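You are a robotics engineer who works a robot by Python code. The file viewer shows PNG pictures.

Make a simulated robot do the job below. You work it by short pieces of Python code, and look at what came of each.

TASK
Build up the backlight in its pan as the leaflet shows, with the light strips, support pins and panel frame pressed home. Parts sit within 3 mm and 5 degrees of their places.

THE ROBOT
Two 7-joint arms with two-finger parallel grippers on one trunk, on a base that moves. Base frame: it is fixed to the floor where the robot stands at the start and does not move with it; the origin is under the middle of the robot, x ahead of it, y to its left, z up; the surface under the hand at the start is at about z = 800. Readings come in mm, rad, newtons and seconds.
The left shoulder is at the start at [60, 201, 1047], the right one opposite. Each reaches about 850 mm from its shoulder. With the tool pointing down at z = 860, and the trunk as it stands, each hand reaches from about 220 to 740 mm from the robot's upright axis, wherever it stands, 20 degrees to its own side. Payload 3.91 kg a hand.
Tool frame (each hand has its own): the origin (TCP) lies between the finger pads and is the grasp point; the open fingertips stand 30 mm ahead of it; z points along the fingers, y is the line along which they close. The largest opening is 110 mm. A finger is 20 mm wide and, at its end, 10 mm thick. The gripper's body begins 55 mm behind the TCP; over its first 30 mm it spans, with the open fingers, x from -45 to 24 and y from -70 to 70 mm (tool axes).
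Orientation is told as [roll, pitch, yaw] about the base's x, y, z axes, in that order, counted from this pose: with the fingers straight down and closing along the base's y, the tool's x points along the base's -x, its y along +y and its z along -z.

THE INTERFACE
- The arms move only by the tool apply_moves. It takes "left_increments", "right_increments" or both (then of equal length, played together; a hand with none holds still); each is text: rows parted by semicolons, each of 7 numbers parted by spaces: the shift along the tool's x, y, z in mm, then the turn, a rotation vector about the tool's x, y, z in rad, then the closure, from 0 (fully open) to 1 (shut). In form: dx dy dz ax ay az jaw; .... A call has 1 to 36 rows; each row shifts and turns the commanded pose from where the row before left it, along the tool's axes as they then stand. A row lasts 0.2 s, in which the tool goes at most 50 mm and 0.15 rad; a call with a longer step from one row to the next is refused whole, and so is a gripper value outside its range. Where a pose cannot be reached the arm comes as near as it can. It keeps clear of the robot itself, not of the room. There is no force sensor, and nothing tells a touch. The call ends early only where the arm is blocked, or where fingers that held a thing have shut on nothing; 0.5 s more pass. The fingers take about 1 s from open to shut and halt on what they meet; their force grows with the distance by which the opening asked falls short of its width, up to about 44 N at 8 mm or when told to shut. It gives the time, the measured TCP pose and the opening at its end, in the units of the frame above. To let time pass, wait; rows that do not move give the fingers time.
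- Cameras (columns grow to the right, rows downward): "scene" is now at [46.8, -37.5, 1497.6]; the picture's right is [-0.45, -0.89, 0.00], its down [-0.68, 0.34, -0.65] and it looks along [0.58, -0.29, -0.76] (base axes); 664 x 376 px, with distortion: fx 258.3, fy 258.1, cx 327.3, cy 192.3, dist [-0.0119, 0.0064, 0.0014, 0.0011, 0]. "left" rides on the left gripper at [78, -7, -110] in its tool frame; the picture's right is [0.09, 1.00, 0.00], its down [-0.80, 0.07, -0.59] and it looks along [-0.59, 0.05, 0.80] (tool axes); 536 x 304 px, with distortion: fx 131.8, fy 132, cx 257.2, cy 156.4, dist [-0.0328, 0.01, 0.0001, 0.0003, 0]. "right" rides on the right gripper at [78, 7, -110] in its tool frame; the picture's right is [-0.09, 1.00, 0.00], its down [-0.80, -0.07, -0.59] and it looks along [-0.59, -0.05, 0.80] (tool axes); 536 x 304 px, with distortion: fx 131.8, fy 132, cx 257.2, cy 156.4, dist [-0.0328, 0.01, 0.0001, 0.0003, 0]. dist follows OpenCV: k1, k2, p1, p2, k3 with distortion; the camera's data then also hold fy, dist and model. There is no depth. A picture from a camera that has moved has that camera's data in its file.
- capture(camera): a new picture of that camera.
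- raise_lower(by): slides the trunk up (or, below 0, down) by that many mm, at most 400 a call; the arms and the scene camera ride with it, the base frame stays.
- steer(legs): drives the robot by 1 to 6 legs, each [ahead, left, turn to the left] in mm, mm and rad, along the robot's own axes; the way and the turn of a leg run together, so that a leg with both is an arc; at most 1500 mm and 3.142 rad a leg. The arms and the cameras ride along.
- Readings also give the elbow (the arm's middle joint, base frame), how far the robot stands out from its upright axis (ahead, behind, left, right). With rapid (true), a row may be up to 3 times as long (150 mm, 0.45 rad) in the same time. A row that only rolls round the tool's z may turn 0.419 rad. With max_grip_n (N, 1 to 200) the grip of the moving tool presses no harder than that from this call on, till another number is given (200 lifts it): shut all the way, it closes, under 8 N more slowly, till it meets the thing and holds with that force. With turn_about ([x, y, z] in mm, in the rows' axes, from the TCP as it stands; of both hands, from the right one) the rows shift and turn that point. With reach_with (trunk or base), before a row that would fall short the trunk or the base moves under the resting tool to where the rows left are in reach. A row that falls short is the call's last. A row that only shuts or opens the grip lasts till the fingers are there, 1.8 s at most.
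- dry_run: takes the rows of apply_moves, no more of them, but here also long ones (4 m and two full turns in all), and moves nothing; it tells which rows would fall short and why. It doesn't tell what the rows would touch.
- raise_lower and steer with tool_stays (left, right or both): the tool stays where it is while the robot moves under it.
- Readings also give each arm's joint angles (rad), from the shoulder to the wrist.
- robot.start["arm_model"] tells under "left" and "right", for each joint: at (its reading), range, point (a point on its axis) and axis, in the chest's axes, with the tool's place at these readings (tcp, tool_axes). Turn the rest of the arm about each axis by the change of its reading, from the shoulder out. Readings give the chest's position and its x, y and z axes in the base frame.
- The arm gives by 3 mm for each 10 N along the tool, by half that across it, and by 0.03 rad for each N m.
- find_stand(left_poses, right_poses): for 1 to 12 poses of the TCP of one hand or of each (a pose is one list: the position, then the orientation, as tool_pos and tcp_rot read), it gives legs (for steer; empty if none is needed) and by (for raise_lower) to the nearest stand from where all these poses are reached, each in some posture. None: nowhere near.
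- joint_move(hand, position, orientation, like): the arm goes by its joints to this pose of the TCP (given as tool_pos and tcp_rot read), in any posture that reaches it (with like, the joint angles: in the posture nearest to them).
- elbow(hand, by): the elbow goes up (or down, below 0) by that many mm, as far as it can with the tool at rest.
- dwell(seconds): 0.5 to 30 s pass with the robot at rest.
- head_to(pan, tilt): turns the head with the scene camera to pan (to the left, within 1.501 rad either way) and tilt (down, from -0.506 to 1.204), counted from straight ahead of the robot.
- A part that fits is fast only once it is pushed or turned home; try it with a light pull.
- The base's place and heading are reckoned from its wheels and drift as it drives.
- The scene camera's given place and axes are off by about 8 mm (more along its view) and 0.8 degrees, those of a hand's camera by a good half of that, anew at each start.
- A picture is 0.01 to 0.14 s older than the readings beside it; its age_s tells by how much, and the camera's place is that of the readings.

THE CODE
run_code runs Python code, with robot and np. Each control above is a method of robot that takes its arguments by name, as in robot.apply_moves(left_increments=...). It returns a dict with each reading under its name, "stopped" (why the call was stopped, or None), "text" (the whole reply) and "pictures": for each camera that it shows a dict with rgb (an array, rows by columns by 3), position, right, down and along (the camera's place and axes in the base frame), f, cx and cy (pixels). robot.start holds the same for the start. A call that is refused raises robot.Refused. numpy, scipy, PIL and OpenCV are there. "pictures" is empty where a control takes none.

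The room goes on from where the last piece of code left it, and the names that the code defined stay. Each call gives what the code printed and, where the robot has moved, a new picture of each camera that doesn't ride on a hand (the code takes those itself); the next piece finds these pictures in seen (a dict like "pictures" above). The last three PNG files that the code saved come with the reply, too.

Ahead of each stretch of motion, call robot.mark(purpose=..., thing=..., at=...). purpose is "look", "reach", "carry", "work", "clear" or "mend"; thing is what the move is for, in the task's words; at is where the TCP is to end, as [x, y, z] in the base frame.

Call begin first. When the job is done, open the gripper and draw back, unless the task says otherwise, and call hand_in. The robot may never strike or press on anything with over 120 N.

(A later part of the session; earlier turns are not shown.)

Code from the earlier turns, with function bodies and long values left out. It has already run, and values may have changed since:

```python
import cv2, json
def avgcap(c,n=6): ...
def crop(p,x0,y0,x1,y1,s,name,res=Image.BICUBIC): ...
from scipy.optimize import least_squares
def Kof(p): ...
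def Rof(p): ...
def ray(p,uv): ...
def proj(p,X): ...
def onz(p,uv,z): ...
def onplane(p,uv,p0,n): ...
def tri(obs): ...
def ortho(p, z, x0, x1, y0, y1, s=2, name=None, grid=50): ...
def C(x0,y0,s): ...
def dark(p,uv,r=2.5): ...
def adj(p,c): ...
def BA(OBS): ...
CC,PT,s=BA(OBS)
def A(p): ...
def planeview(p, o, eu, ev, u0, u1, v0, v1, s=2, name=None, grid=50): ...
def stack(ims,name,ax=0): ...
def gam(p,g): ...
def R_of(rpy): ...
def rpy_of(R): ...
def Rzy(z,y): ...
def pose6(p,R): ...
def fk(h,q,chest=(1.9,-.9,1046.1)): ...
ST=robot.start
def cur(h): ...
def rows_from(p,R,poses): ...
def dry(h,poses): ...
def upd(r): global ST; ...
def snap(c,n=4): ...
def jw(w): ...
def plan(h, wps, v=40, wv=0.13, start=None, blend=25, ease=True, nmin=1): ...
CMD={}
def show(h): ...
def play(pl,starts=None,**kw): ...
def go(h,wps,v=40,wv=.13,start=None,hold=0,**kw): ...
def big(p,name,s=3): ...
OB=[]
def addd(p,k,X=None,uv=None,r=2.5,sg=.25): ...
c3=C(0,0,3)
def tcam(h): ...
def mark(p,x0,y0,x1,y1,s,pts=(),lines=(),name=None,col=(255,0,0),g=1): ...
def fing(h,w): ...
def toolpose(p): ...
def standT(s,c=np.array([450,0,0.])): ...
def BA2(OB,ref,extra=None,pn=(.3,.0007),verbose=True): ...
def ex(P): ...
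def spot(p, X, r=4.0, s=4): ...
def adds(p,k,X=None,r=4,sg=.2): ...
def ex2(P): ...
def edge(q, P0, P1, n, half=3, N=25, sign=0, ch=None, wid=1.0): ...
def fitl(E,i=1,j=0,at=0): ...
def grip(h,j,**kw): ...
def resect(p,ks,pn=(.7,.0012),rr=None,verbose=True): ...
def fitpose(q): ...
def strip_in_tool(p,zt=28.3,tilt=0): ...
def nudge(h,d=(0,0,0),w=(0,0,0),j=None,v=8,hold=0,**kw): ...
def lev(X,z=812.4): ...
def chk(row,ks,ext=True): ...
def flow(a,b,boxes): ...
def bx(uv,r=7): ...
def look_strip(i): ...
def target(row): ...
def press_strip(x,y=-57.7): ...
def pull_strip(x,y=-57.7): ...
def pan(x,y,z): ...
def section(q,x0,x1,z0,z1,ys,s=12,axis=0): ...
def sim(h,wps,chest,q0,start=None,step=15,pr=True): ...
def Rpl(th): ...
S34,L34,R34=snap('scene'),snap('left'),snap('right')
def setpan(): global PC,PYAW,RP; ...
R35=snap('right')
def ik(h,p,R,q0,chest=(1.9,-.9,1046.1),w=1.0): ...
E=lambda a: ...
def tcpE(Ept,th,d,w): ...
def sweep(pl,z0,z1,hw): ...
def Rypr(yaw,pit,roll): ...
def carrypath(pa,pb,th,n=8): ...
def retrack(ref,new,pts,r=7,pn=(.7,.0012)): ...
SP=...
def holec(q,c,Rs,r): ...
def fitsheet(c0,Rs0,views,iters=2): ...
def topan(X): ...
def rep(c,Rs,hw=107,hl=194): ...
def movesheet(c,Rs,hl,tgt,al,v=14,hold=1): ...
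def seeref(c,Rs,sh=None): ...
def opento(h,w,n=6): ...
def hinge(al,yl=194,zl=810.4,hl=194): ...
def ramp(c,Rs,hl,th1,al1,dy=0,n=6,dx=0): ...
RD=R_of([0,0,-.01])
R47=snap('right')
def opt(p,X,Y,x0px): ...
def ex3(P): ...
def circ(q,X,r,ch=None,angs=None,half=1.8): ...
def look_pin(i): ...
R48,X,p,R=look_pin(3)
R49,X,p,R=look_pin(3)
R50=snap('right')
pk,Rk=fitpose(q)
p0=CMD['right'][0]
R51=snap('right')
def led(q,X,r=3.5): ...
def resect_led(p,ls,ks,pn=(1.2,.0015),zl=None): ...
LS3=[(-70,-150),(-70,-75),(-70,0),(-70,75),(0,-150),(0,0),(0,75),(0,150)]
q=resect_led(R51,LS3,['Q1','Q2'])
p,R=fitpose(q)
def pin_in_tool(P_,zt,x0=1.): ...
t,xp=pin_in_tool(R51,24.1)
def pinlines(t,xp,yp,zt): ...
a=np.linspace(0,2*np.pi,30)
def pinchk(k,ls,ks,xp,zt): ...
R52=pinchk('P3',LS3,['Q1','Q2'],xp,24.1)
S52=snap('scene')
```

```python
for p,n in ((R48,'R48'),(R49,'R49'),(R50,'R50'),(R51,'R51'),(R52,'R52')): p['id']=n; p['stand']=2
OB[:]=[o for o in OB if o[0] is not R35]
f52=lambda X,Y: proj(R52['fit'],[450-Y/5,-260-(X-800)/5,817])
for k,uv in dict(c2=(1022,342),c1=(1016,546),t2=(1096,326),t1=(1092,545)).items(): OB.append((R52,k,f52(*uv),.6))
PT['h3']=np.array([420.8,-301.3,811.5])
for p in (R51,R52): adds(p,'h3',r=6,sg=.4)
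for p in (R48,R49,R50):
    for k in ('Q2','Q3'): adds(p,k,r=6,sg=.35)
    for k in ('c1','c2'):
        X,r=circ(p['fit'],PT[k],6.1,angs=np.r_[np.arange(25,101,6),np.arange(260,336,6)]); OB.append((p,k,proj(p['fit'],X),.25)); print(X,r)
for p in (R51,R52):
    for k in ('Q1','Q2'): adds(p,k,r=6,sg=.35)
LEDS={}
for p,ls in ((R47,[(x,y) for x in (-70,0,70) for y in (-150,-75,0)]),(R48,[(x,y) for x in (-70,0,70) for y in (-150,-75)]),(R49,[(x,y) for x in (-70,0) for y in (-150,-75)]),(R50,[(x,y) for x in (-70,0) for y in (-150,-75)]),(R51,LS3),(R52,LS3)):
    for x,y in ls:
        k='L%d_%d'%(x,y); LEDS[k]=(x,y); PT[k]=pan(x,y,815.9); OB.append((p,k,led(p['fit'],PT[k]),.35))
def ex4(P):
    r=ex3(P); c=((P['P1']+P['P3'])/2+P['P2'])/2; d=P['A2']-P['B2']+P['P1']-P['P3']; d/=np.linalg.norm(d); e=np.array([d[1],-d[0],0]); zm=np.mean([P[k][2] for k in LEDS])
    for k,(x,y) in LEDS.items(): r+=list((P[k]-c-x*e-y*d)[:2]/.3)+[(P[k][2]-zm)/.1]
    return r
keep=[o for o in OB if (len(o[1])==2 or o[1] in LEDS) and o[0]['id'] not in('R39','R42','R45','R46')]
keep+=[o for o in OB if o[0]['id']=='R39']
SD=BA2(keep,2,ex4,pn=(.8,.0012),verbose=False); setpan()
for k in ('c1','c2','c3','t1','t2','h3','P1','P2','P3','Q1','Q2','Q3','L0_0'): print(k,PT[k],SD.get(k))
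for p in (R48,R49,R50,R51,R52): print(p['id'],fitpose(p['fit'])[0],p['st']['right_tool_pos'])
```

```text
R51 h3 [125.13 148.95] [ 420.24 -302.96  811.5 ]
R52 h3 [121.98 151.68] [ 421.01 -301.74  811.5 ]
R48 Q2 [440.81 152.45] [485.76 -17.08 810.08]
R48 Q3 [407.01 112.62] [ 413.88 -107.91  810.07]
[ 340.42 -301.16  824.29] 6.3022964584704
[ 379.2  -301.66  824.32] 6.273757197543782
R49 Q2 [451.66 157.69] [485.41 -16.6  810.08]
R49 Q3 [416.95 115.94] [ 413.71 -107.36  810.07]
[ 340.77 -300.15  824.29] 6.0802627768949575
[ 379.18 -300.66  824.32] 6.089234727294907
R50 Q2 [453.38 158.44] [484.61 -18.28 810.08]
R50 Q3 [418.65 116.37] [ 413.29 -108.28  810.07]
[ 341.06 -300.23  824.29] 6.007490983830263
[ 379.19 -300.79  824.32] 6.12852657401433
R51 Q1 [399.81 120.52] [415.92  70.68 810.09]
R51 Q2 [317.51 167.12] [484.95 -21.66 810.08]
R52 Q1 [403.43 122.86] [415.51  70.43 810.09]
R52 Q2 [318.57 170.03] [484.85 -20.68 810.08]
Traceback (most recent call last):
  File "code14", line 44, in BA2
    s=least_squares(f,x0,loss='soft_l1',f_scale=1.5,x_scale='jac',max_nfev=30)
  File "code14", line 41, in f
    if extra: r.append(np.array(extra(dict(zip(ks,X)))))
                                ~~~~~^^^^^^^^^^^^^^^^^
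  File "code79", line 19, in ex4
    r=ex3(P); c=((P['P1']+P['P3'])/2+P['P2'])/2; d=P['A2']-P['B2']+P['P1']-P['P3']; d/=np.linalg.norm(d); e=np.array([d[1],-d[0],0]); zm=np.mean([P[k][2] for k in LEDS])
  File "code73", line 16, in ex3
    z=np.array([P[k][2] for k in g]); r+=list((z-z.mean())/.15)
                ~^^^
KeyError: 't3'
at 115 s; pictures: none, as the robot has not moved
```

```python
def ex3(P):
    r=ex2(P)
    for g in (['c1','c2','c3'],['t1','t2','t3'],['Q1','Q2','Q3'],['b1','b2','b3']):
        z=np.array([P[k][2] for k in g if k in P]); r+=list((z-z.mean())/.15)
    for i in '123':
        if 't'+i in P: r+=list((P['c'+i]-P['t'+i])[:2]/.15)
        r+=list((P['b'+i]-P['B'+i]-[0,0,.3])/.5)+list((P['Q'+i]-P['P'+i]-[.6,.5,2.2])/[1,1,.5])
    r+=list((P['c3']-P['h3'])[:2]/.3)
    return r
SD=BA2(keep,2,ex4,pn=(.8,.0012),verbose=True); setpan()
for k in ('c1','c2','c3','t1','t2','h3','P1','P2','P3','Q1','Q2','Q3','L0_0'): print(k,PT[k],SD.get(k))
for p in (R47,R48,R49,R50,R51,R52): print(p['id'],fitpose(p['fit'])[0],p['st']['right_tool_pos'])
pk,Rk=fitpose(R50['fit']); ct=Rk.T@(PT['c3']-pk); ht=Rk.T@(PT['h3']-pk); print(ct,ht)
t,xp=pin_in_tool(R51,ct[2],ct[0])
p,R=fitpose(R52['fit']); print('err',p+R@[xp,.4,ht[2]]-PT['P3']-[0,0,2.3])
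stack([mark(p,240,118,275,152,16,g=.7) for p in (R50,R51,R52)],'a.png',1)
```

```text
scene [-0.32  4.28 14.05] [-0.13 -0.09  0.06] +- [2.5  2.86 1.55] [0.2  0.18 0.12]
left [0.02 4.06 0.81] [ 0.25  0.4  -0.47] +- [0.35 0.5  0.61] [0.09 0.08 0.09]
right [0.49 0.75 2.84] [-0.06  0.35 -0.02] +- [0.34 0.53 0.58] [0.09 0.07 0.08]
cost 69.46285615442916 stands [0, 1, 3] [[-1.09 -0.51 -1.14]
 [-1.27 -0.47 -0.9 ]
 [-0.   -3.5  -0.92]]
S0 [ 0.09 -0.09  0.14  0.32  0.13 -0.05] rms 0.09 worst G1 0.16
R0 [ 0.13  0.52 -0.24 -0.44  0.22  0.63] rms 0.12 worst A2 0.23
L0 [ 0.04 -0.2  -0.48  0.64 -0.28  0.1 ] rms 0.09 worst B1 0.23
S1 [ 0.02  0.1   0.05 -0.1  -0.06 -0.2 ] rms 0.07 worst G1 0.14
L1 [-0.06  0.03 -0.19  0.32 -0.21 -0.  ] rms 0.12 worst P2 0.23
R1 [ 0.62  0.27 -0.08 -0.24  0.55  0.57] rms 0.07 worst P2 0.14
L2 [ 0.69 -0.01  0.14 -0.02  0.38  0.36] rms 0.08 worst P1 0.21
L3 [-0.32  0.18  0.41 -0.27  0.5  -0.93] rms 0.13 worst A1 0.42
L4 [-0.26  0.34  0.26 -0.72 -0.19 -0.48] rms 0.09 worst A1 0.25
L8 [-1.56 -0.12  0.59 -0.01 -0.18 -0.48] rms 0.22 worst A2 0.45
L7 [ 0.63  0.12 -0.53  0.41 -0.37  0.79] rms 0.05 worst P1 0.09
L6 [ 0.03 -0.1  -0.26  0.31  0.27  0.13] rms 0.05 worst P3 0.08
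R8 [ 0.11  0.04 -0.39  0.13  0.34  0.28] rms 0.14 worst P2 0.27
S8 [-0.01 -0.03 -0.05  0.08 -0.    0.05] rms 0.06 worst B1 0.13
S34 [-0.06  0.05  0.   -0.15 -0.03  0.1 ] rms 0.1 worst A3 0.17
R34 [ 1.06  1.35  0.03 -1.44  1.    0.82] rms 0.17 worst B1 0.33
L34 [ 0.06  0.46  0.16 -0.33  0.05 -0.05] rms 0.09 worst A1 0.17
L33 [ 0.87 -0.12 -0.07  0.01  0.42  0.25] rms 0.15 worst A3 0.25
Sx [-0.03 -0.03 -0.02  0.   -0.02  0.15] rms 0.04 worst P1 0.04
Rx [-0.24 -0.46 -0.11  0.52 -0.19 -0.35] rms 0.08 worst P3 0.1
R47 [ 0.24 -0.38 -0.28  0.35  0.14 -0.03] rms 0.1 worst L70_-75 0.31
S46 [-0.02  0.09 -0.02 -0.2  -0.04 -0.03] rms 0.07 worst Q2 0.15
L46 [ 0.24  0.66  0.1  -0.44  0.18 -0.04] rms 0.23 worst Q1 0.31
R52 [-0.13 -0.05 -0.69  0.17  0.35  0.06] rms 0.1 worst c2 0.32
R51 [ 1.12 -0.3   0.12  0.04  0.08 -1.96] rms 0.12 worst L0_150 0.22
R48 [ 0.35 -0.7   1.04  0.72 -0.21 -0.15] rms 0.88 worst L70_-150 2.83
R49 [-0.68 -0.27  0.49  0.17 -0.64 -0.22] rms 0.06 worst Q2 0.13
R50 [-0.44  0.    0.   -0.07 -0.5   0.03] rms 0.07 worst c1 0.13
R39 [-0.53  0.06 -0.01 -0.11 -0.32 -0.17] rms 0.11 worst b3 0.28
[448.96 -21.66   0.  ] -0.010301103735578548
c1 [ 341.13 -300.19  819.42] [0.59 0.48 0.88]
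c2 [ 380.92 -300.72  819.44] [0.62 0.48 0.88]
c3 [ 420.67 -301.34  819.43] [0.77 0.75 0.89]
t1 [ 341.12 -300.18  829.39] [0.6  0.5  0.86]
t2 [ 380.92 -300.72  829.39] [0.63 0.5  0.87]
h3 [ 420.68 -301.34  811.42] [0.75 0.8  1.01]
P1 [414.89  68.63 808.14] [0.52 0.45 0.63]
P2 [483.95 -22.04 808.11] [0.48 0.47 0.63]
P3 [ 413.05 -111.2   808.15] [0.5  0.47 0.64]
Q1 [414.91  70.06 810.46] [0.56 0.62 0.65]
Q2 [483.73 -20.92 810.5 ] [0.58 0.59 0.65]
Q3 [ 412.98 -110.2   810.47] [0.54 0.57 0.65]
L0_0 [449.05 -21.78 816.17] [0.52 0.5  0.63]
R47 [ 399.83 -295.67  919.62] [400.4, -293.7, 919.4]
R48 [ 418.04 -303.81  865.7 ] [418.6, -302.2, 866.6]
R49 [ 419.08 -301.18  851.02] [419.5, -298.7, 851.6]
R50 [ 419.14 -301.    849.14] [420.5, -299.9, 849.4]
R51 [ 413.52 -112.14  858.55] [414.0, -111.2, 857.9]
R52 [ 412.71 -111.49  852.82] [412.2, -109.2, 852.3]
[-1.59 -0.32 29.7 ] [-1.62 -0.31 37.72]
pin x [-1.3  -2.18 -2.27 -2.33 -2.46]
err [2.02 0.01 4.66]
at 115 s; pictures: a.png
```

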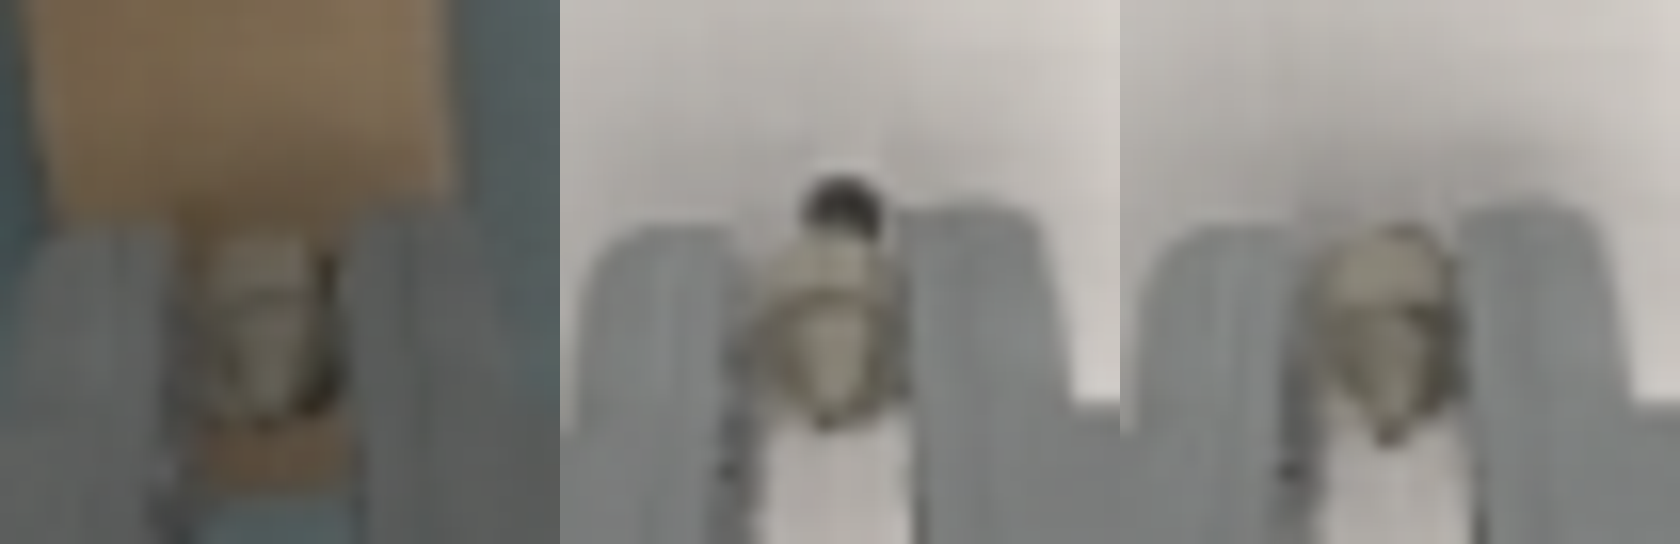

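```python
nudge('right',[-2.0,0,-1.8],v=1.5,hold=1)
def pinchk(k,ls,ks,xp,zt,prev=()):
    R_=snap('right'); q=resect_led(R_,ls,ks,zl=816.2); p,R=fitpose(q); t=A(tcam('right'))
    print('tool',p,rpy_of(R)*1e3,'collar bottom err',p+R@[xp,.4,zt+8]-PT[k]-[0,0,2.3])
    a=np.linspace(0,2*np.pi,30)
    seat=[proj(q,PT[k]+np.c_[r*np.cos(a),r*np.sin(a),0*a+z]) for r,z in ((6,2.3),(6,10.3),(1,20.3))]
    stack([mark(x,240,118,275,152,14,g=.7) for x in list(prev)+[R_]]+[mark(R_,240,118,275,152,14,lines=pinlines(t,xp,.4,zt),g=.7),mark(R_,240,118,275,152,14,lines=seat,g=.7,col=(0,0,255))],'a.png',1)
    return R_
R53=pinchk('P3',LS3,['Q1','Q2'],xp,29.7,[R51])
```

```text
right pos [ 411.7 -109.1  852.2] rpy [-0.001, -0.007, -0.012] w 10.6 elbow [213.4, -176.8, 1292.0] chest [-80.9, 36.6, 1046.9] t 116.4 | err [0.5 0.2 2.5] [-1.08 -6.99 -2.  ]
resect [-0.69  0.76 -0.02  0.02 -0.34 -1.7   0.69] [-0.5  0.7 -0.1  0.2  0.2 -0.   0.2 -0.3  0.3  0.3  0.3 -0.2 -0.  -0.2 -0.4 -0.   0.  -0.2 -0.  -0.1]
tool [ 412.54 -111.44  852.81] [ -1.74  -5.45 -11.43] collar bottom err [1.97 0.07 4.68]
at 116 s; pictures: scene, a.png
```

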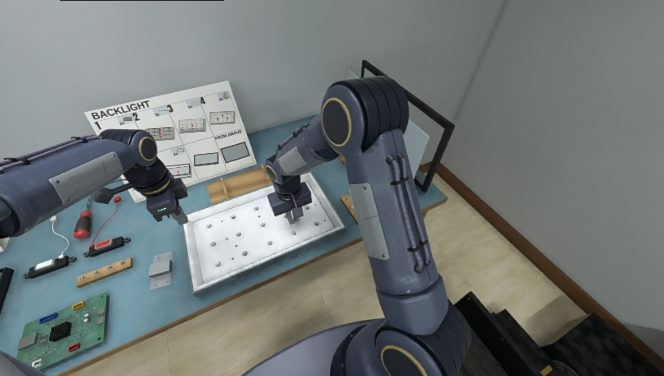

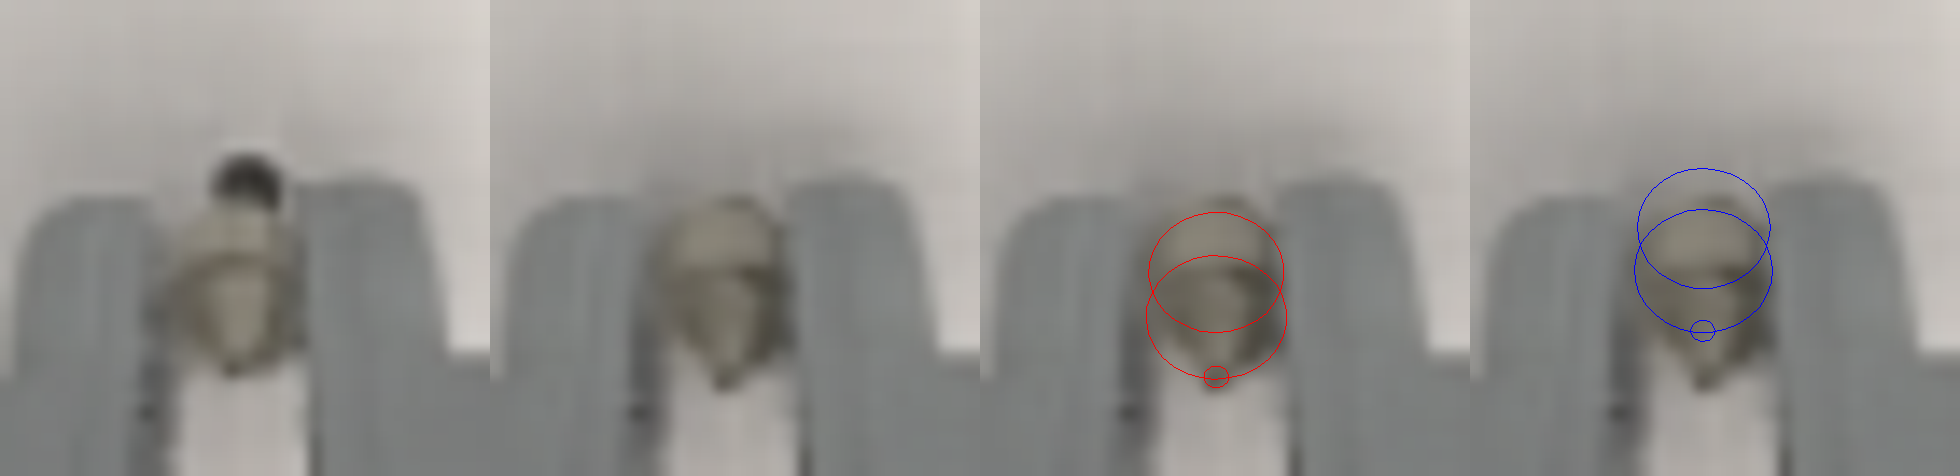

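```python
nudge('right',[-2.0,0,.8],v=1.5,hold=1)
R54=pinchk('P3',LS3,['Q1','Q2'],xp,29.7,[R51])
```

```text
right pos [ 412.1 -110.3  852.1] rpy [-0.002, -0.008, -0.013] w 10.6 elbow [208.7, -179.3, 1288.4] chest [-80.9, 36.7, 1046.8] t 117.0 | err [ 2.9 -1.   1.6] [-2.09 -7.98 -3.01]
resect [-0.67  0.46 -0.01 -0.09 -0.53 -1.84  0.69] [-0.4  0.6 -0.1  0.2  0.1 -0.2  0.1 -0.5  0.1  0.5  0.5  0.   0.2 -0.2 -0.6  0.1 -0.2 -0.1  0.2 -0.3]
tool [ 412.14 -111.34  852.73] [ -2.18  -6.68 -11.46] collar bottom err [1.61 0.15 4.6 ]
at 117 s; pictures: scene, a.png
```

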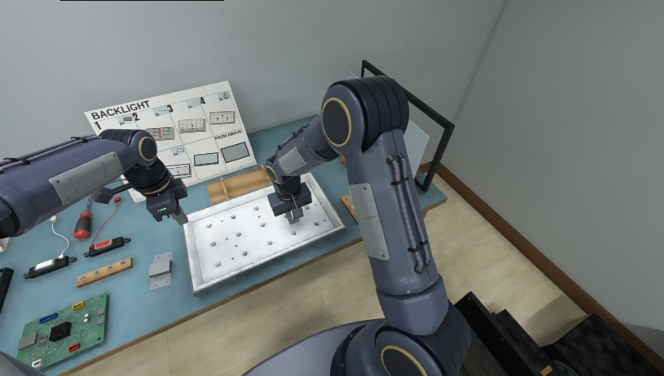

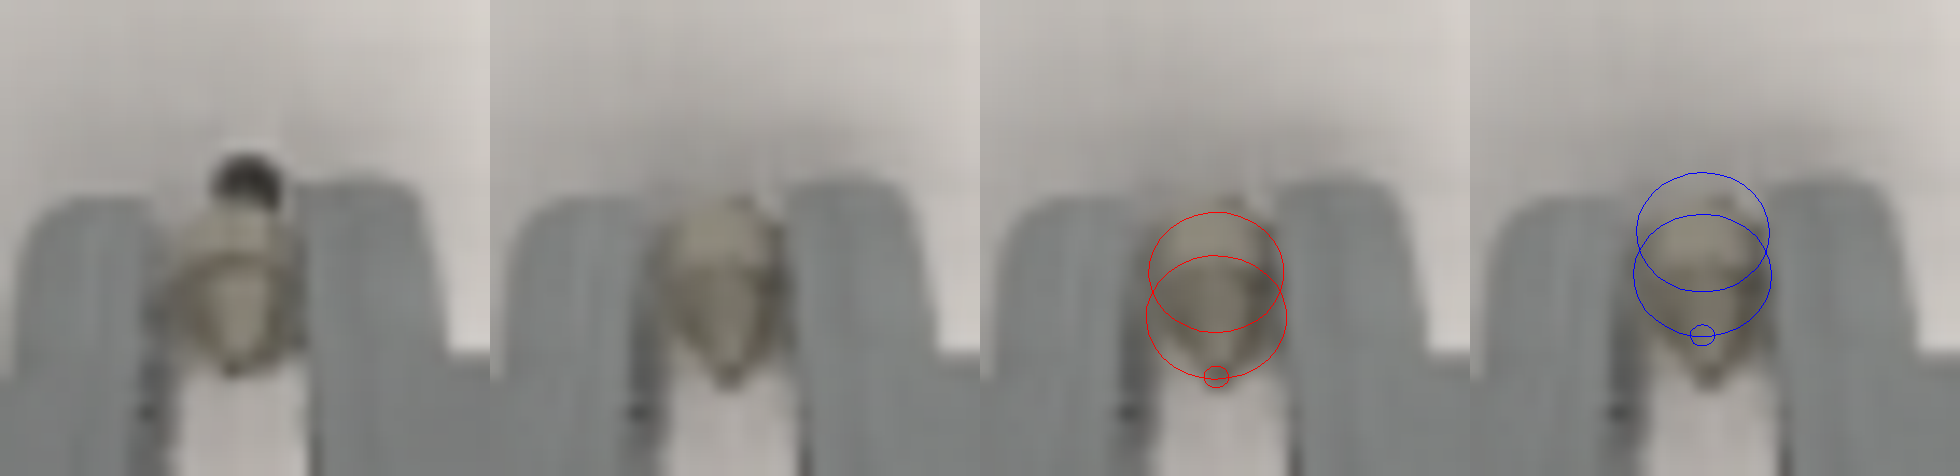

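```python
nudge('right',[0,0,0],hold=2,max_grip_n=6)
R55=pinchk('P3',LS3,['Q1','Q2'],xp,29.7,[R54]); S55=snap('scene'); crop(S55,275,200,315,235,20,'b.png')
```

```text
right pos [ 409.8 -110.2  851.3] rpy [0.0, 0.0, -0.013] w 11.9 elbow [209.6, -178.7, 1288.5] chest [-81.3, 36.7, 1046.9] t 117.9 | err [ 0.6 -0.9  0.8] [ 0.  0. -3.]
resect [-0.31 -0.05  0.87  0.09 -0.   -2.08  0.7 ] [-0.3  0.9 -0.3  0.1 -0.2 -0.  -0.1 -0.4  0.2 -0.   0.5  0.4  0.  -0.3 -0.4  0.3  0.2 -0.2  0.9 -2.4]
tool [ 409.7  -111.29  852.44] [ -0.64   0.45 -12.33] collar bottom err [-1.09  0.26  4.29]
at 118 s; pictures: scene, a.png, b.png
```

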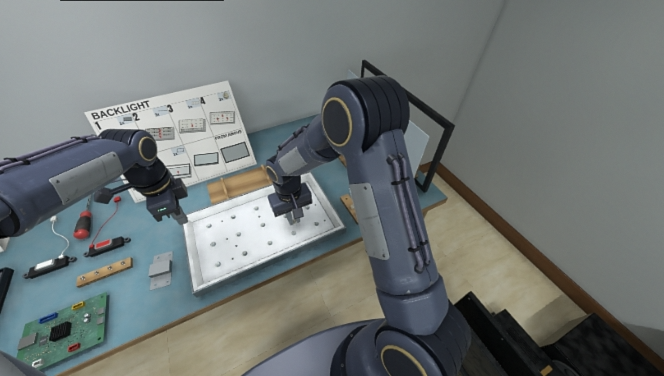

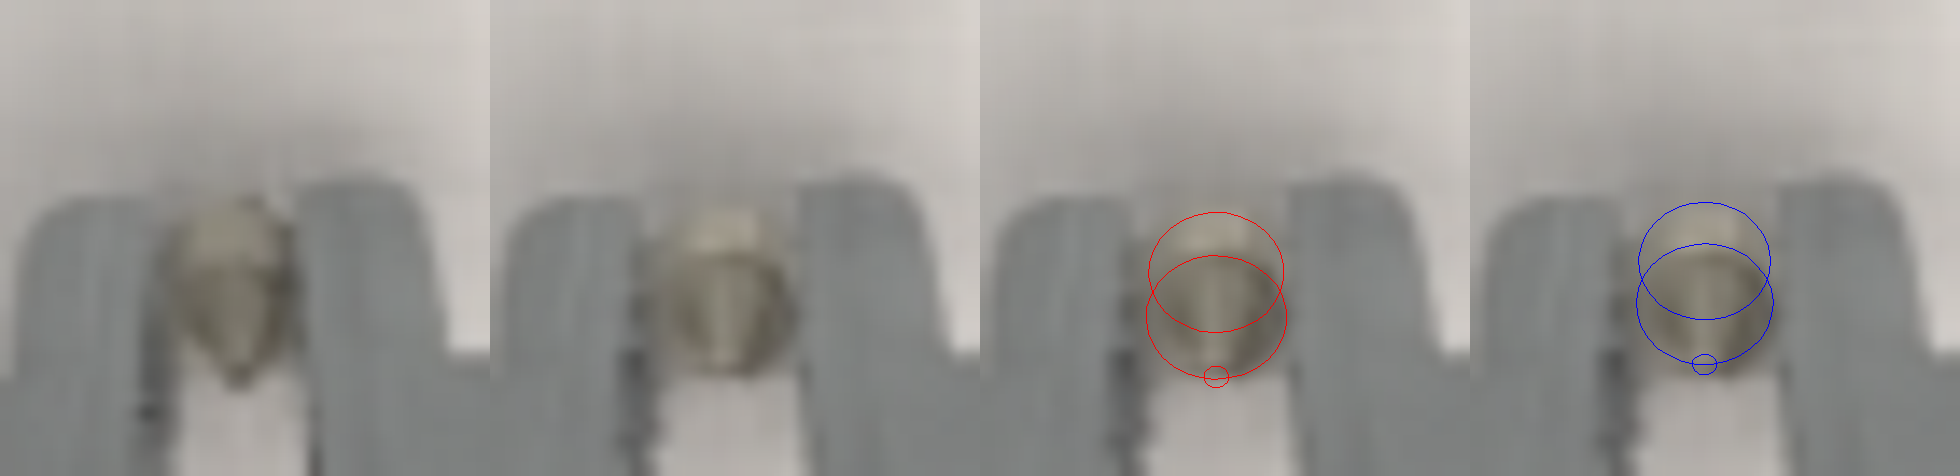

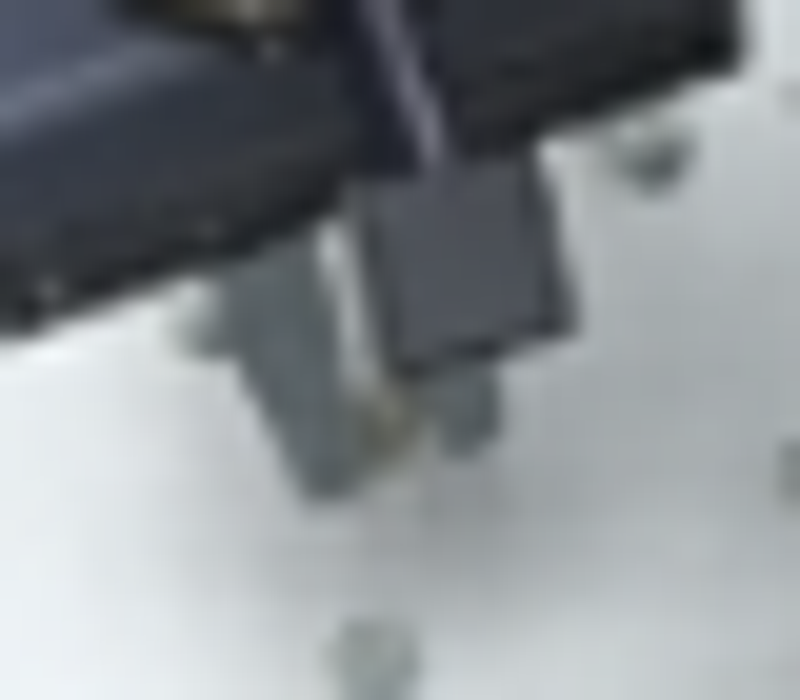

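```python
nudge('right',[1.0,0,-4.5],v=1.5,hold=1)
R56=pinchk('P3',LS3,['Q1'],xp,29.7,[R55])
```

```text
right pos [ 411.9 -110.5  847. ] rpy [-0.004, -0.001, -0.015] w 12.3 elbow [213.4, -176.1, 1284.6] chest [-81.4, 36.6, 1046.9] t 119.2 | err [ 1.7 -1.2  1. ] [-4.01 -0.95 -5.  ]
resect [ 0.39  0.95  0.06 -0.07  0.24 -0.09  0.7 ] [-0.   0.5 -0.   0.2 -0.  -0.4  0.3 -0.6  0.4 -0.3 -0.   0.5 -0.2 -0.3 -0.2  0.6 -0.1  0.2]
tool [ 410.79 -111.15  848.72] [ -4.91   0.41 -13.04] collar bottom err [-0.01  0.24  0.57]
at 119 s; pictures: scene, a.png
```

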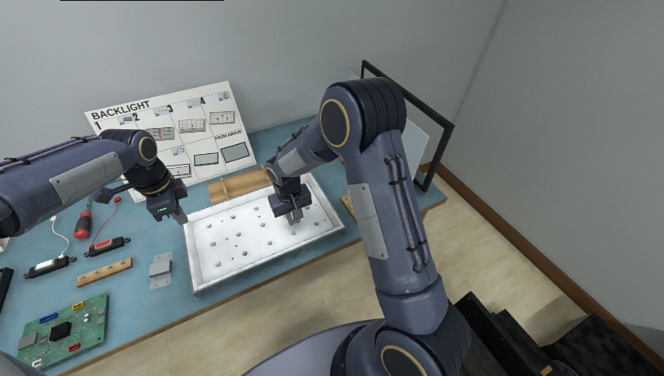

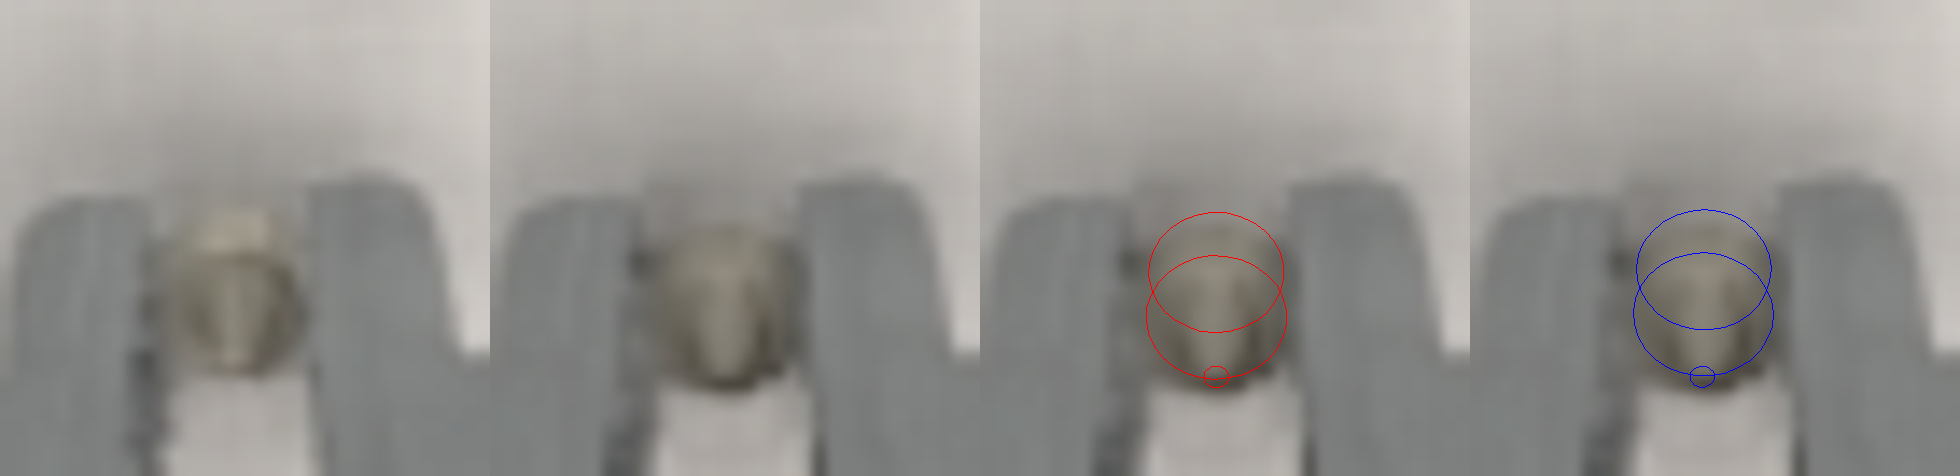

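```python
robot.mark(purpose='work',thing='support pin',at=[411,-111,845])
nudge('right',[0,0,0],hold=1,max_grip_n=44)
R57=snap('right')
nudge('right',[0,0,-5],v=1.7,hold=1)
R58=pinchk('P3',LS3,['Q1'],xp,26.7,[R57])
```

```text
right pos [ 411.8 -110.3  847.4] rpy [-0.006, -0.003, -0.015] w 11.1 elbow [212.1, -177.0, 1286.1] chest [-81.1, 36.6, 1046.8] t 120.1 | err [ 1.6 -1.   1.4] [-6.04 -2.92 -5.01]
right pos [ 410.8 -109.9  844.2] rpy [-0.004, -0.002, -0.015] w 10.9 elbow [213.8, -176.2, 1284.3] chest [-81.4, 36.8, 1046.9] t 121.2 | err [ 0.6 -0.6  3.2] [-4.02 -1.95 -5.  ]
resect [ 0.24 -0.52  0.13  0.38 -0.09 -1.41  0.7 ] [-0.3  0.7 -0.   0.4  0.3 -0.3  0.2 -0.7  0.5 -0.3  0.   0.3 -0.2 -0.1 -0.5  0.1  0.1 -0.4]
tool [ 410.78 -111.05  844.58] [ -5.11  -4.59 -13.49] collar bottom err [ 0.17  0.34 -0.56]
at 121 s; pictures: scene, a.png
```

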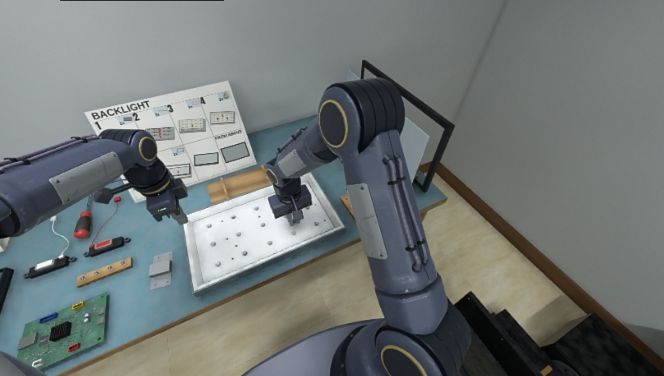

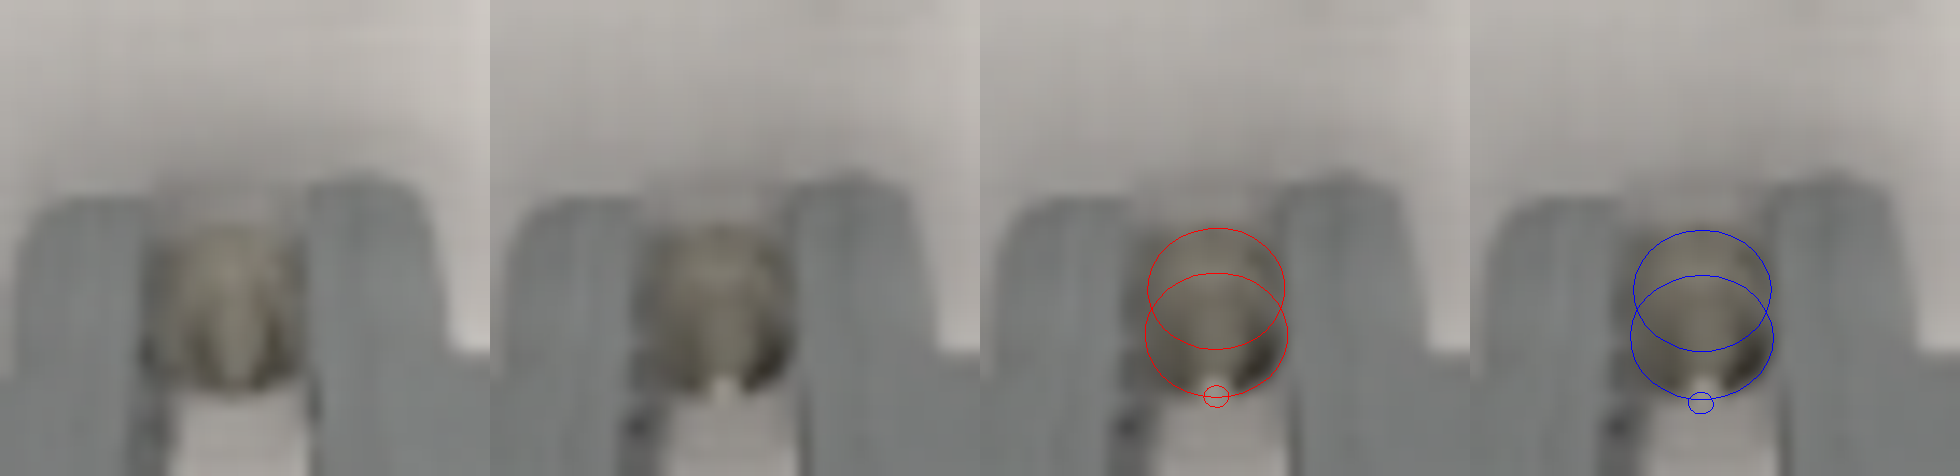

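```python
def press_pull(k,ls,ks,xp,zt,extra=7):
    z0=cur('right')[0][2]
    nudge('right',[0,0,-extra],v=3.5,hold=2)
    Ra=pinchk(k,ls,ks,xp,zt); z1=cur('right')[0][2]
    p,R=CMD['right']
    go('right',[([p[0],p[1],z1-1.5],R,None)],start=CMD['right'],v=5)
    go('right',[([p[0],p[1],z1-1],R,jw(9))],start=CMD['right'],max_grip_n=4,hold=2)
    Rb_=snap('right')
    r=nudge('right',[0,0,4],v=1.4,hold=1)
    if r['stopped']: CMD['right']=cur('right')
    return pinchk(k,ls,ks,xp,zt,[Ra,Rb_])
R59=press_pull('P3',LS3,['Q1'],xp,26.7)
```

```text
right pos [ 411.  -110.2  843.8] rpy [-0.006, -0.002, -0.015] w 10.2 elbow [214.0, -175.9, 1283.6] chest [-84.3, 36.6, 1046.3] t 122.3 | err [ 0.8 -0.9  9.8] [-6.02 -1.92 -5.01]
resect [-0.93 -0.59  0.24  0.22 -0.04 -1.55  0.71] [-0.2  0.7 -0.   0.3 -0.2 -0.3  0.2 -0.9  0.5 -0.1 -0.1  0.4  0.1 -0.3 -0.4  0.4  0.2 -0.2]
tool [ 410.95 -111.26  844.22] [ -6.93  -2.67 -14.16] collar bottom err [ 0.27  0.06 -0.92]
right pos [ 411.1 -110.2  843.9] rpy [-0.004, 0.0, -0.015] w 10.2 elbow [213.4, -176.0, 1286.6] chest [-82.8, 36.3, 1045.3] t 123.1 | err [ 0.9 -0.9  1.6] [-4.    0.05 -5.  ]
right pos [ 411.  -110.2  843.9] rpy [-0.005, -0.002, -0.01] w 11.7 elbow [213.4, -176.0, 1286.6] chest [-82.8, 36.2, 1045.6] t 124.1 | err [ 0.8 -0.9  1.1] [-5.02 -1.95 -0.  ]
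right pos [ 410.3 -110.3  844.6] rpy [-0.003, -0.002, -0.008] w 11.7 elbow [213.4, -174.9, 1287.4] chest [-81.1, 36.6, 1045.3] t 125.1 | err [ 0.1 -1.  -2.2] [-3.02 -1.97  2.  ]
resect [ 1.03 -0.21  1.39  0.26 -0.41 -0.5   0.71] [-0.2  0.5  0.2 -0.   0.2 -0.1  0.2 -0.6  0.5 -0.3 -0.1  0.5 -0.1  0.1 -0.8 -0.   0.3 -0.1]
tool [ 410.31 -111.57  844.85] [-4.87 -2.07 -8.72] collar bottom err [-0.39 -0.16 -0.29]
at 125 s; pictures: scene
```

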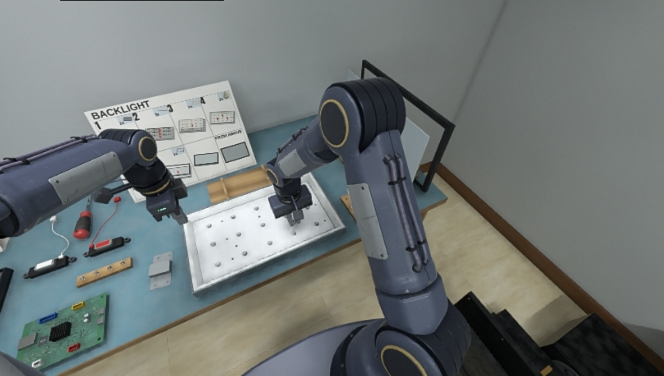

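```python
robot.mark(purpose='clear',thing='support pin',at=[410,-115,880])
grip('right',jw(26),max_grip_n=40)
R60=snap('right')
robot.mark(purpose='reach',thing='support pin',at=[380.9,-300.7,845])
p0=CMD['right'][0]
go('right',[(p0+[0,0,20],RD,None,15),([405,-140,882],RD,None),([384,-275,882],RD,None),([380.8,-299.5,868],RD,None,22),([380.8,-299.5,853],RD,jw(22),10)],start=CMD['right'],hold=1)
LSB=[(x,y) for x in (-70,0) for y in (-150,-75)]
def look_pin(i):
    R_=snap('right'); q=resect_led(R_,LSB,['Q3'],zl=816.2); p,R=fitpose(q)
    X,r=circ(q,PT['c%d'%i],6.0,angs=np.r_[np.arange(25,101,6),np.arange(260,336,6)])
    print('tool',p,rpy_of(R)*1e3,'pin',X,r,'in tool',R.T@(X-p),R.T@(PT['c%d'%i]-p))
    t=A(tcam('right')); ct=R.T@(PT['c%d'%i]-p)
    stack([mark(R_,235,110,280,155,14,g=.6),mark(R_,235,110,280,155,14,lines=pinlines(t,*ct),g=.6)],'a.png',1); return R_,ct
R61,ct=look_pin(2); crop(R61,380,90,470,160,12,'b.png')
```

```text
right pos [ 410.2 -108.6  845.8] rpy [-0.003, -0.002, -0.008] w 25.8 elbow [215.5, -176.1, 1286.0] chest [-80.4, 37.0, 1045.8] t 125.9 | err [ 0.   0.7 -1. ] [-3.02 -1.97  2.  ]
right pos [ 379.4 -301.   854.2] rpy [0.006, 0.001, -0.008] w 21.8 elbow [169.2, -281.9, 1293.3] chest [-80.5, 36.5, 1045.7] t 128.9 | err [-1.4 -1.5  1.2] [6.01 0.95 2.  ]
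resect [ 0.57 -0.03 -0.13 -0.04  0.3  -0.19  0.72] [-0.2  0.2 -0.2 -0.4  0.2 -0.1 -0.1 -0.5  1.   1.6]
tool [ 378.71 -302.18  854.49] [ 5.05  0.88 -7.89] pin [ 380.87 -300.49  819.44] 6.472863709267878 in tool [-2.18  1.53 35.05] [-2.23  1.31 35.05]
at 129 s; pictures: scene, a.png, b.png
```

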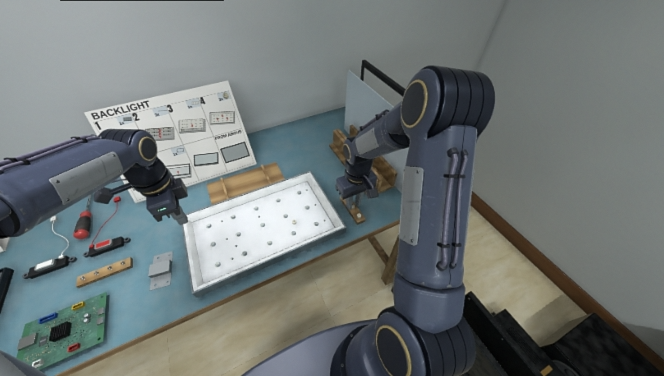

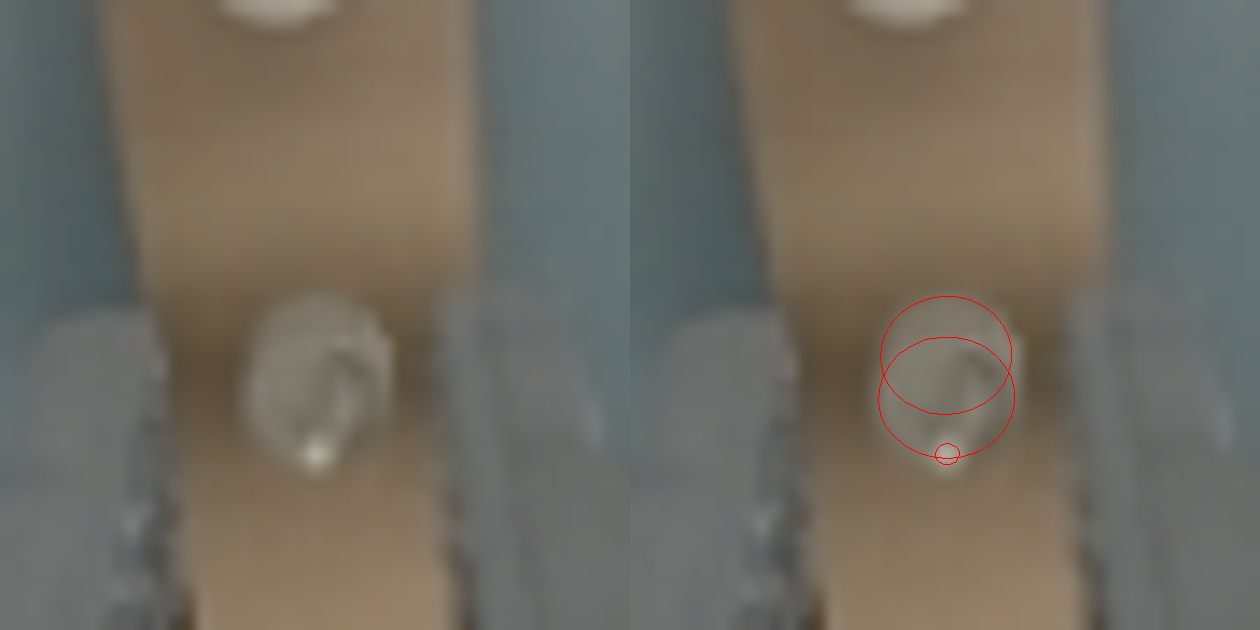

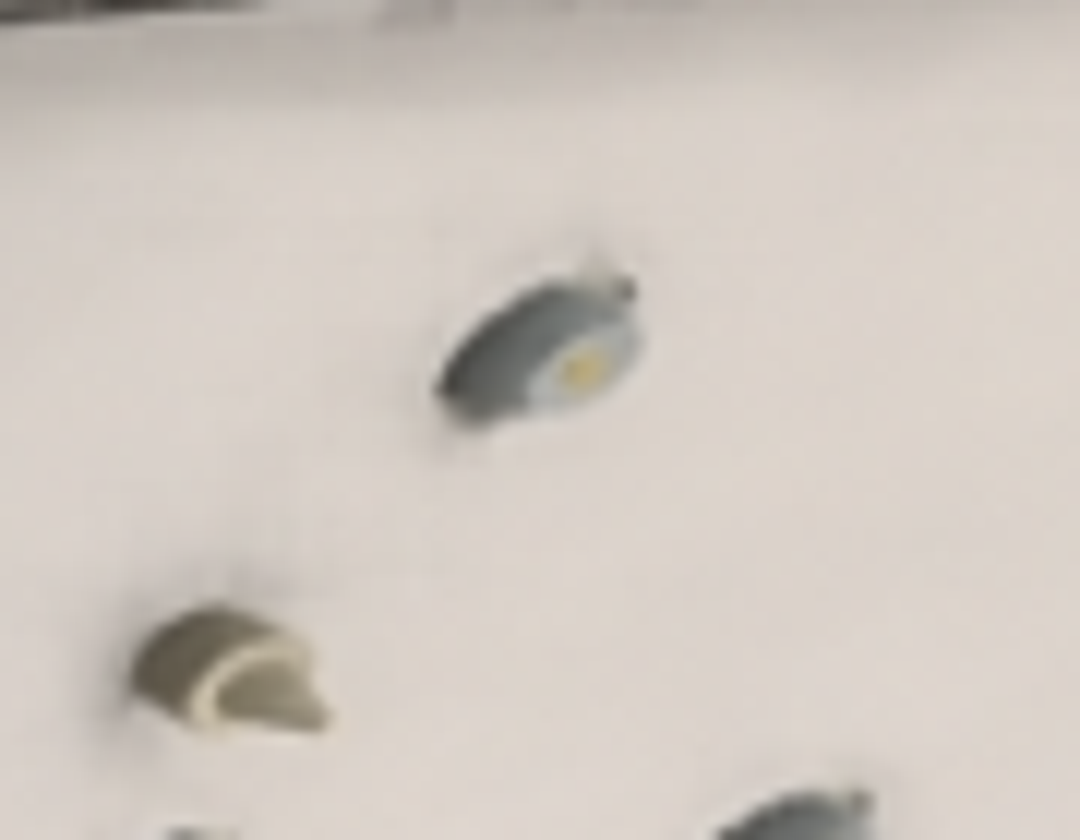

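```python
def take_pin(i,ct,k):
    nudge('right',[-ct[0]*.7,(ct[1]-.3)*.8,25.3-ct[2]],v=5,hold=1)
    grip('right',1,max_grip_n=35)
    R_=snap('right'); q=resect_led(R_,LSB,[],zl=816.2); pk,Rk=fitpose(q); c2=Rk.T@(PT['c%d'%i]-pk); print('grasp',pk,rpy_of(Rk)*1e3,c2)
    return R_,c2
def carry_pin(c2,k,left=None):
    T=PT[k]; tg=np.array([T[0]+c2[0]-.3,T[1]+.9,810.45+c2[2]+8+11.5])
    robot.mark(purpose='carry',thing='support pin',at=[float(T[0]),float(T[1]),844])
    p0=CMD['right'][0]; d=(tg-p0)*[1,1,0]; d/=np.linalg.norm(d)
    w=[(p0+[0,0,14],RD,None,7),(p0+d*8+[0,0,38],RD,None,20),(np.r_[(tg-40*d)[:2],886],RD,None),(tg-2*d+[0,0,14],RD,None,25),(tg,RD,None,9)]
    pl={'right':plan('right',w,start=CMD['right'])}; pl['right']+=pl['right'][-1:]; st={'right':CMD['right']}
    if left is not None: pl['left']=plan('left',left,v=15)
    play(pl,st)
R62,c2=take_pin(2,ct,'P2')
if 9.5<ST['right_width']<12.5:
    carry_pin(c2,'P2')
    LS2=[(-70,-75),(-70,0),(-70,75),(0,-150),(0,-75),(0,0),(0,75),(0,150),(70,-75),(70,75)]
    R63=pinchk('P2',LS2,['Q1'],c2[0],c2[2],[R62]); pin_in_tool(R63,c2[2],c2[0])
```

```text
right pos [ 381.8 -298.4  843.3] rpy [0.006, 0.001, -0.008] w 21.8 elbow [181.3, -278.9, 1291.1] chest [-80.5, 36.5, 1045.7] t 129.9 | err [-0.56  0.29  0.05] [6.01 0.95 2.  ]
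right pos [ 381.6 -298.8  843.4] rpy [0.002, -0.004, -0.009] w 11.6 elbow [180.3, -280.2, 1288.0] chest [-82.1, 35.8, 1046.0] t 131.1 | err [-0.76 -0.11  0.15] [ 1.96 -4.02  1.  ]
resect [ 0.96  0.06 -0.65 -0.04  0.13 -0.25  0.7 ] [  0.7   0.2  -0.3  -0.4 -22.3   5.    0.   -0.5]
grasp [ 380.62 -300.54  844.25] [ 1.39 -3.84 -8.73] [-0.21 -0.21 24.81]
right pos [483.  -22.8 856.1] rpy [0.002, -0.004, -0.009] w 11.5 elbow [248.9, -121.5, 1239.9] chest [-82.4, 36.8, 1046.1] t 134.7 | err [-0.44 -1.66  1.34] [ 1.96 -4.02  1.  ]
resect [-0.17  1.68  0.09 -0.3   0.01 -0.5   0.7 ] [-0.1  0.2  0.2 -0.  -0.4 -0.6 -0.1  0.1  0.2  0.   0.2  0.1 -0.2  0.2 -0.5  0.4  0.2  0.2  0.3  0.1  0.7 -0.2]
tool [482.87 -23.36 855.57] [ 0.1  -3.17 -8.43] collar bottom err [-0.77 -0.92 12.36]
pin x [-0.72 -0.81 -0.9  -0.78 -0.44]
at 135 s; pictures: scene, a.png
```

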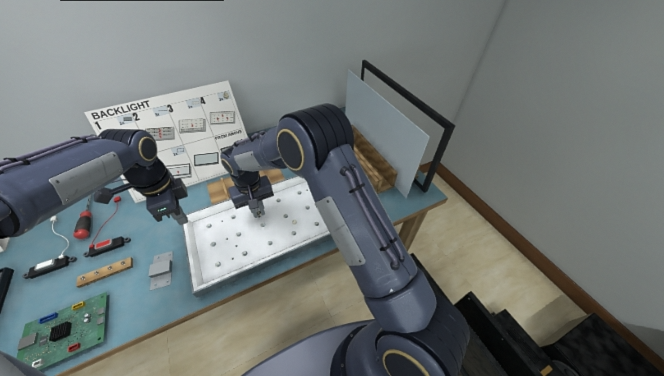

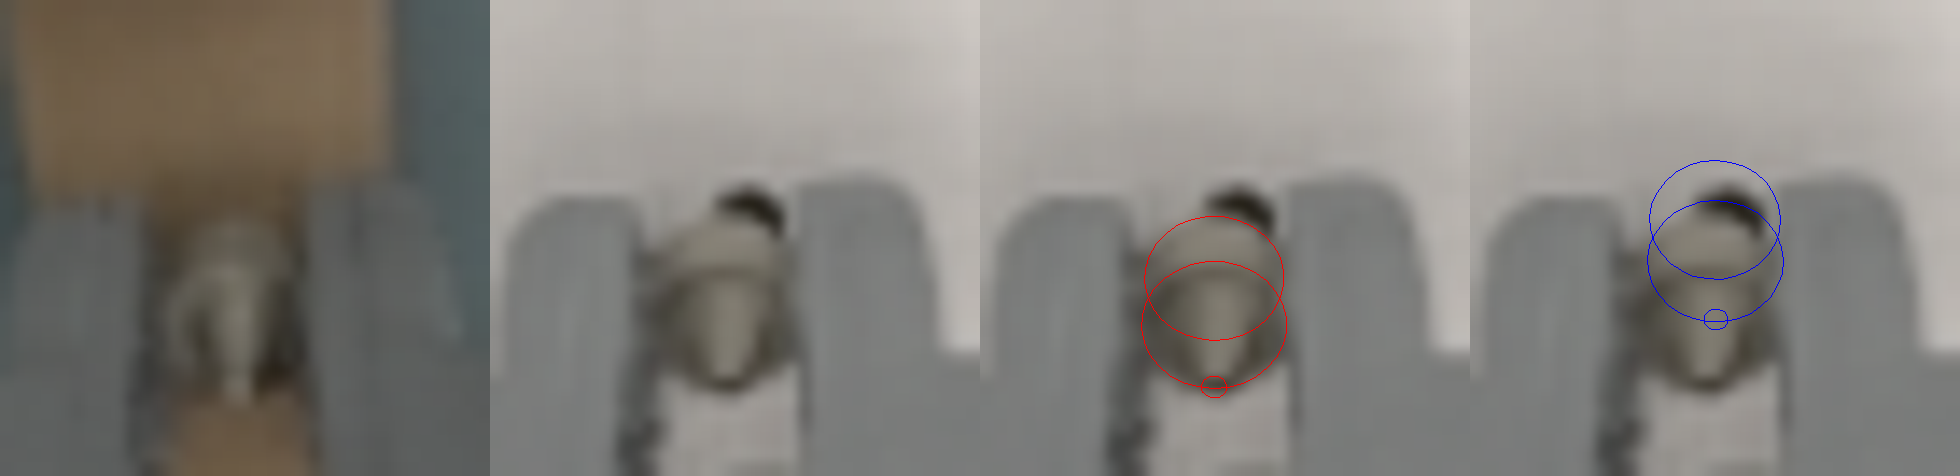

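```python
nudge('right',[.5,1.1,-5],v=3,hold=1)
R64=pinchk('P2',LS2,['Q1'],-.4,c2[2],[R63])
```

```text
right pos [483.6 -20.4 850.4] rpy [0.002, -0.006, -0.009] w 11.5 elbow [248.7, -121.1, 1241.8] chest [-82.3, 36.8, 1046.2] t 135.8 | err [-0.34 -0.36  0.64] [ 1.94 -6.02  1.01]
resect [ 0.45  1.11  0.52 -0.16 -0.3  -0.04  0.71] [-0.2  0.3  0.2 -0.4 -0.3 -0.4 -0.3 -0.2  0.5  0.2  0.2  0.1 -0.3  0.2 -0.8  0.5  0.3  0.1  0.4  0.1  0.9 -0.1]
tool [483.16 -22.22 851.43] [ 0.93 -6.18 -8.25] collar bottom err [-0.18  0.25  8.22]
at 136 s; pictures: scene, a.png
```

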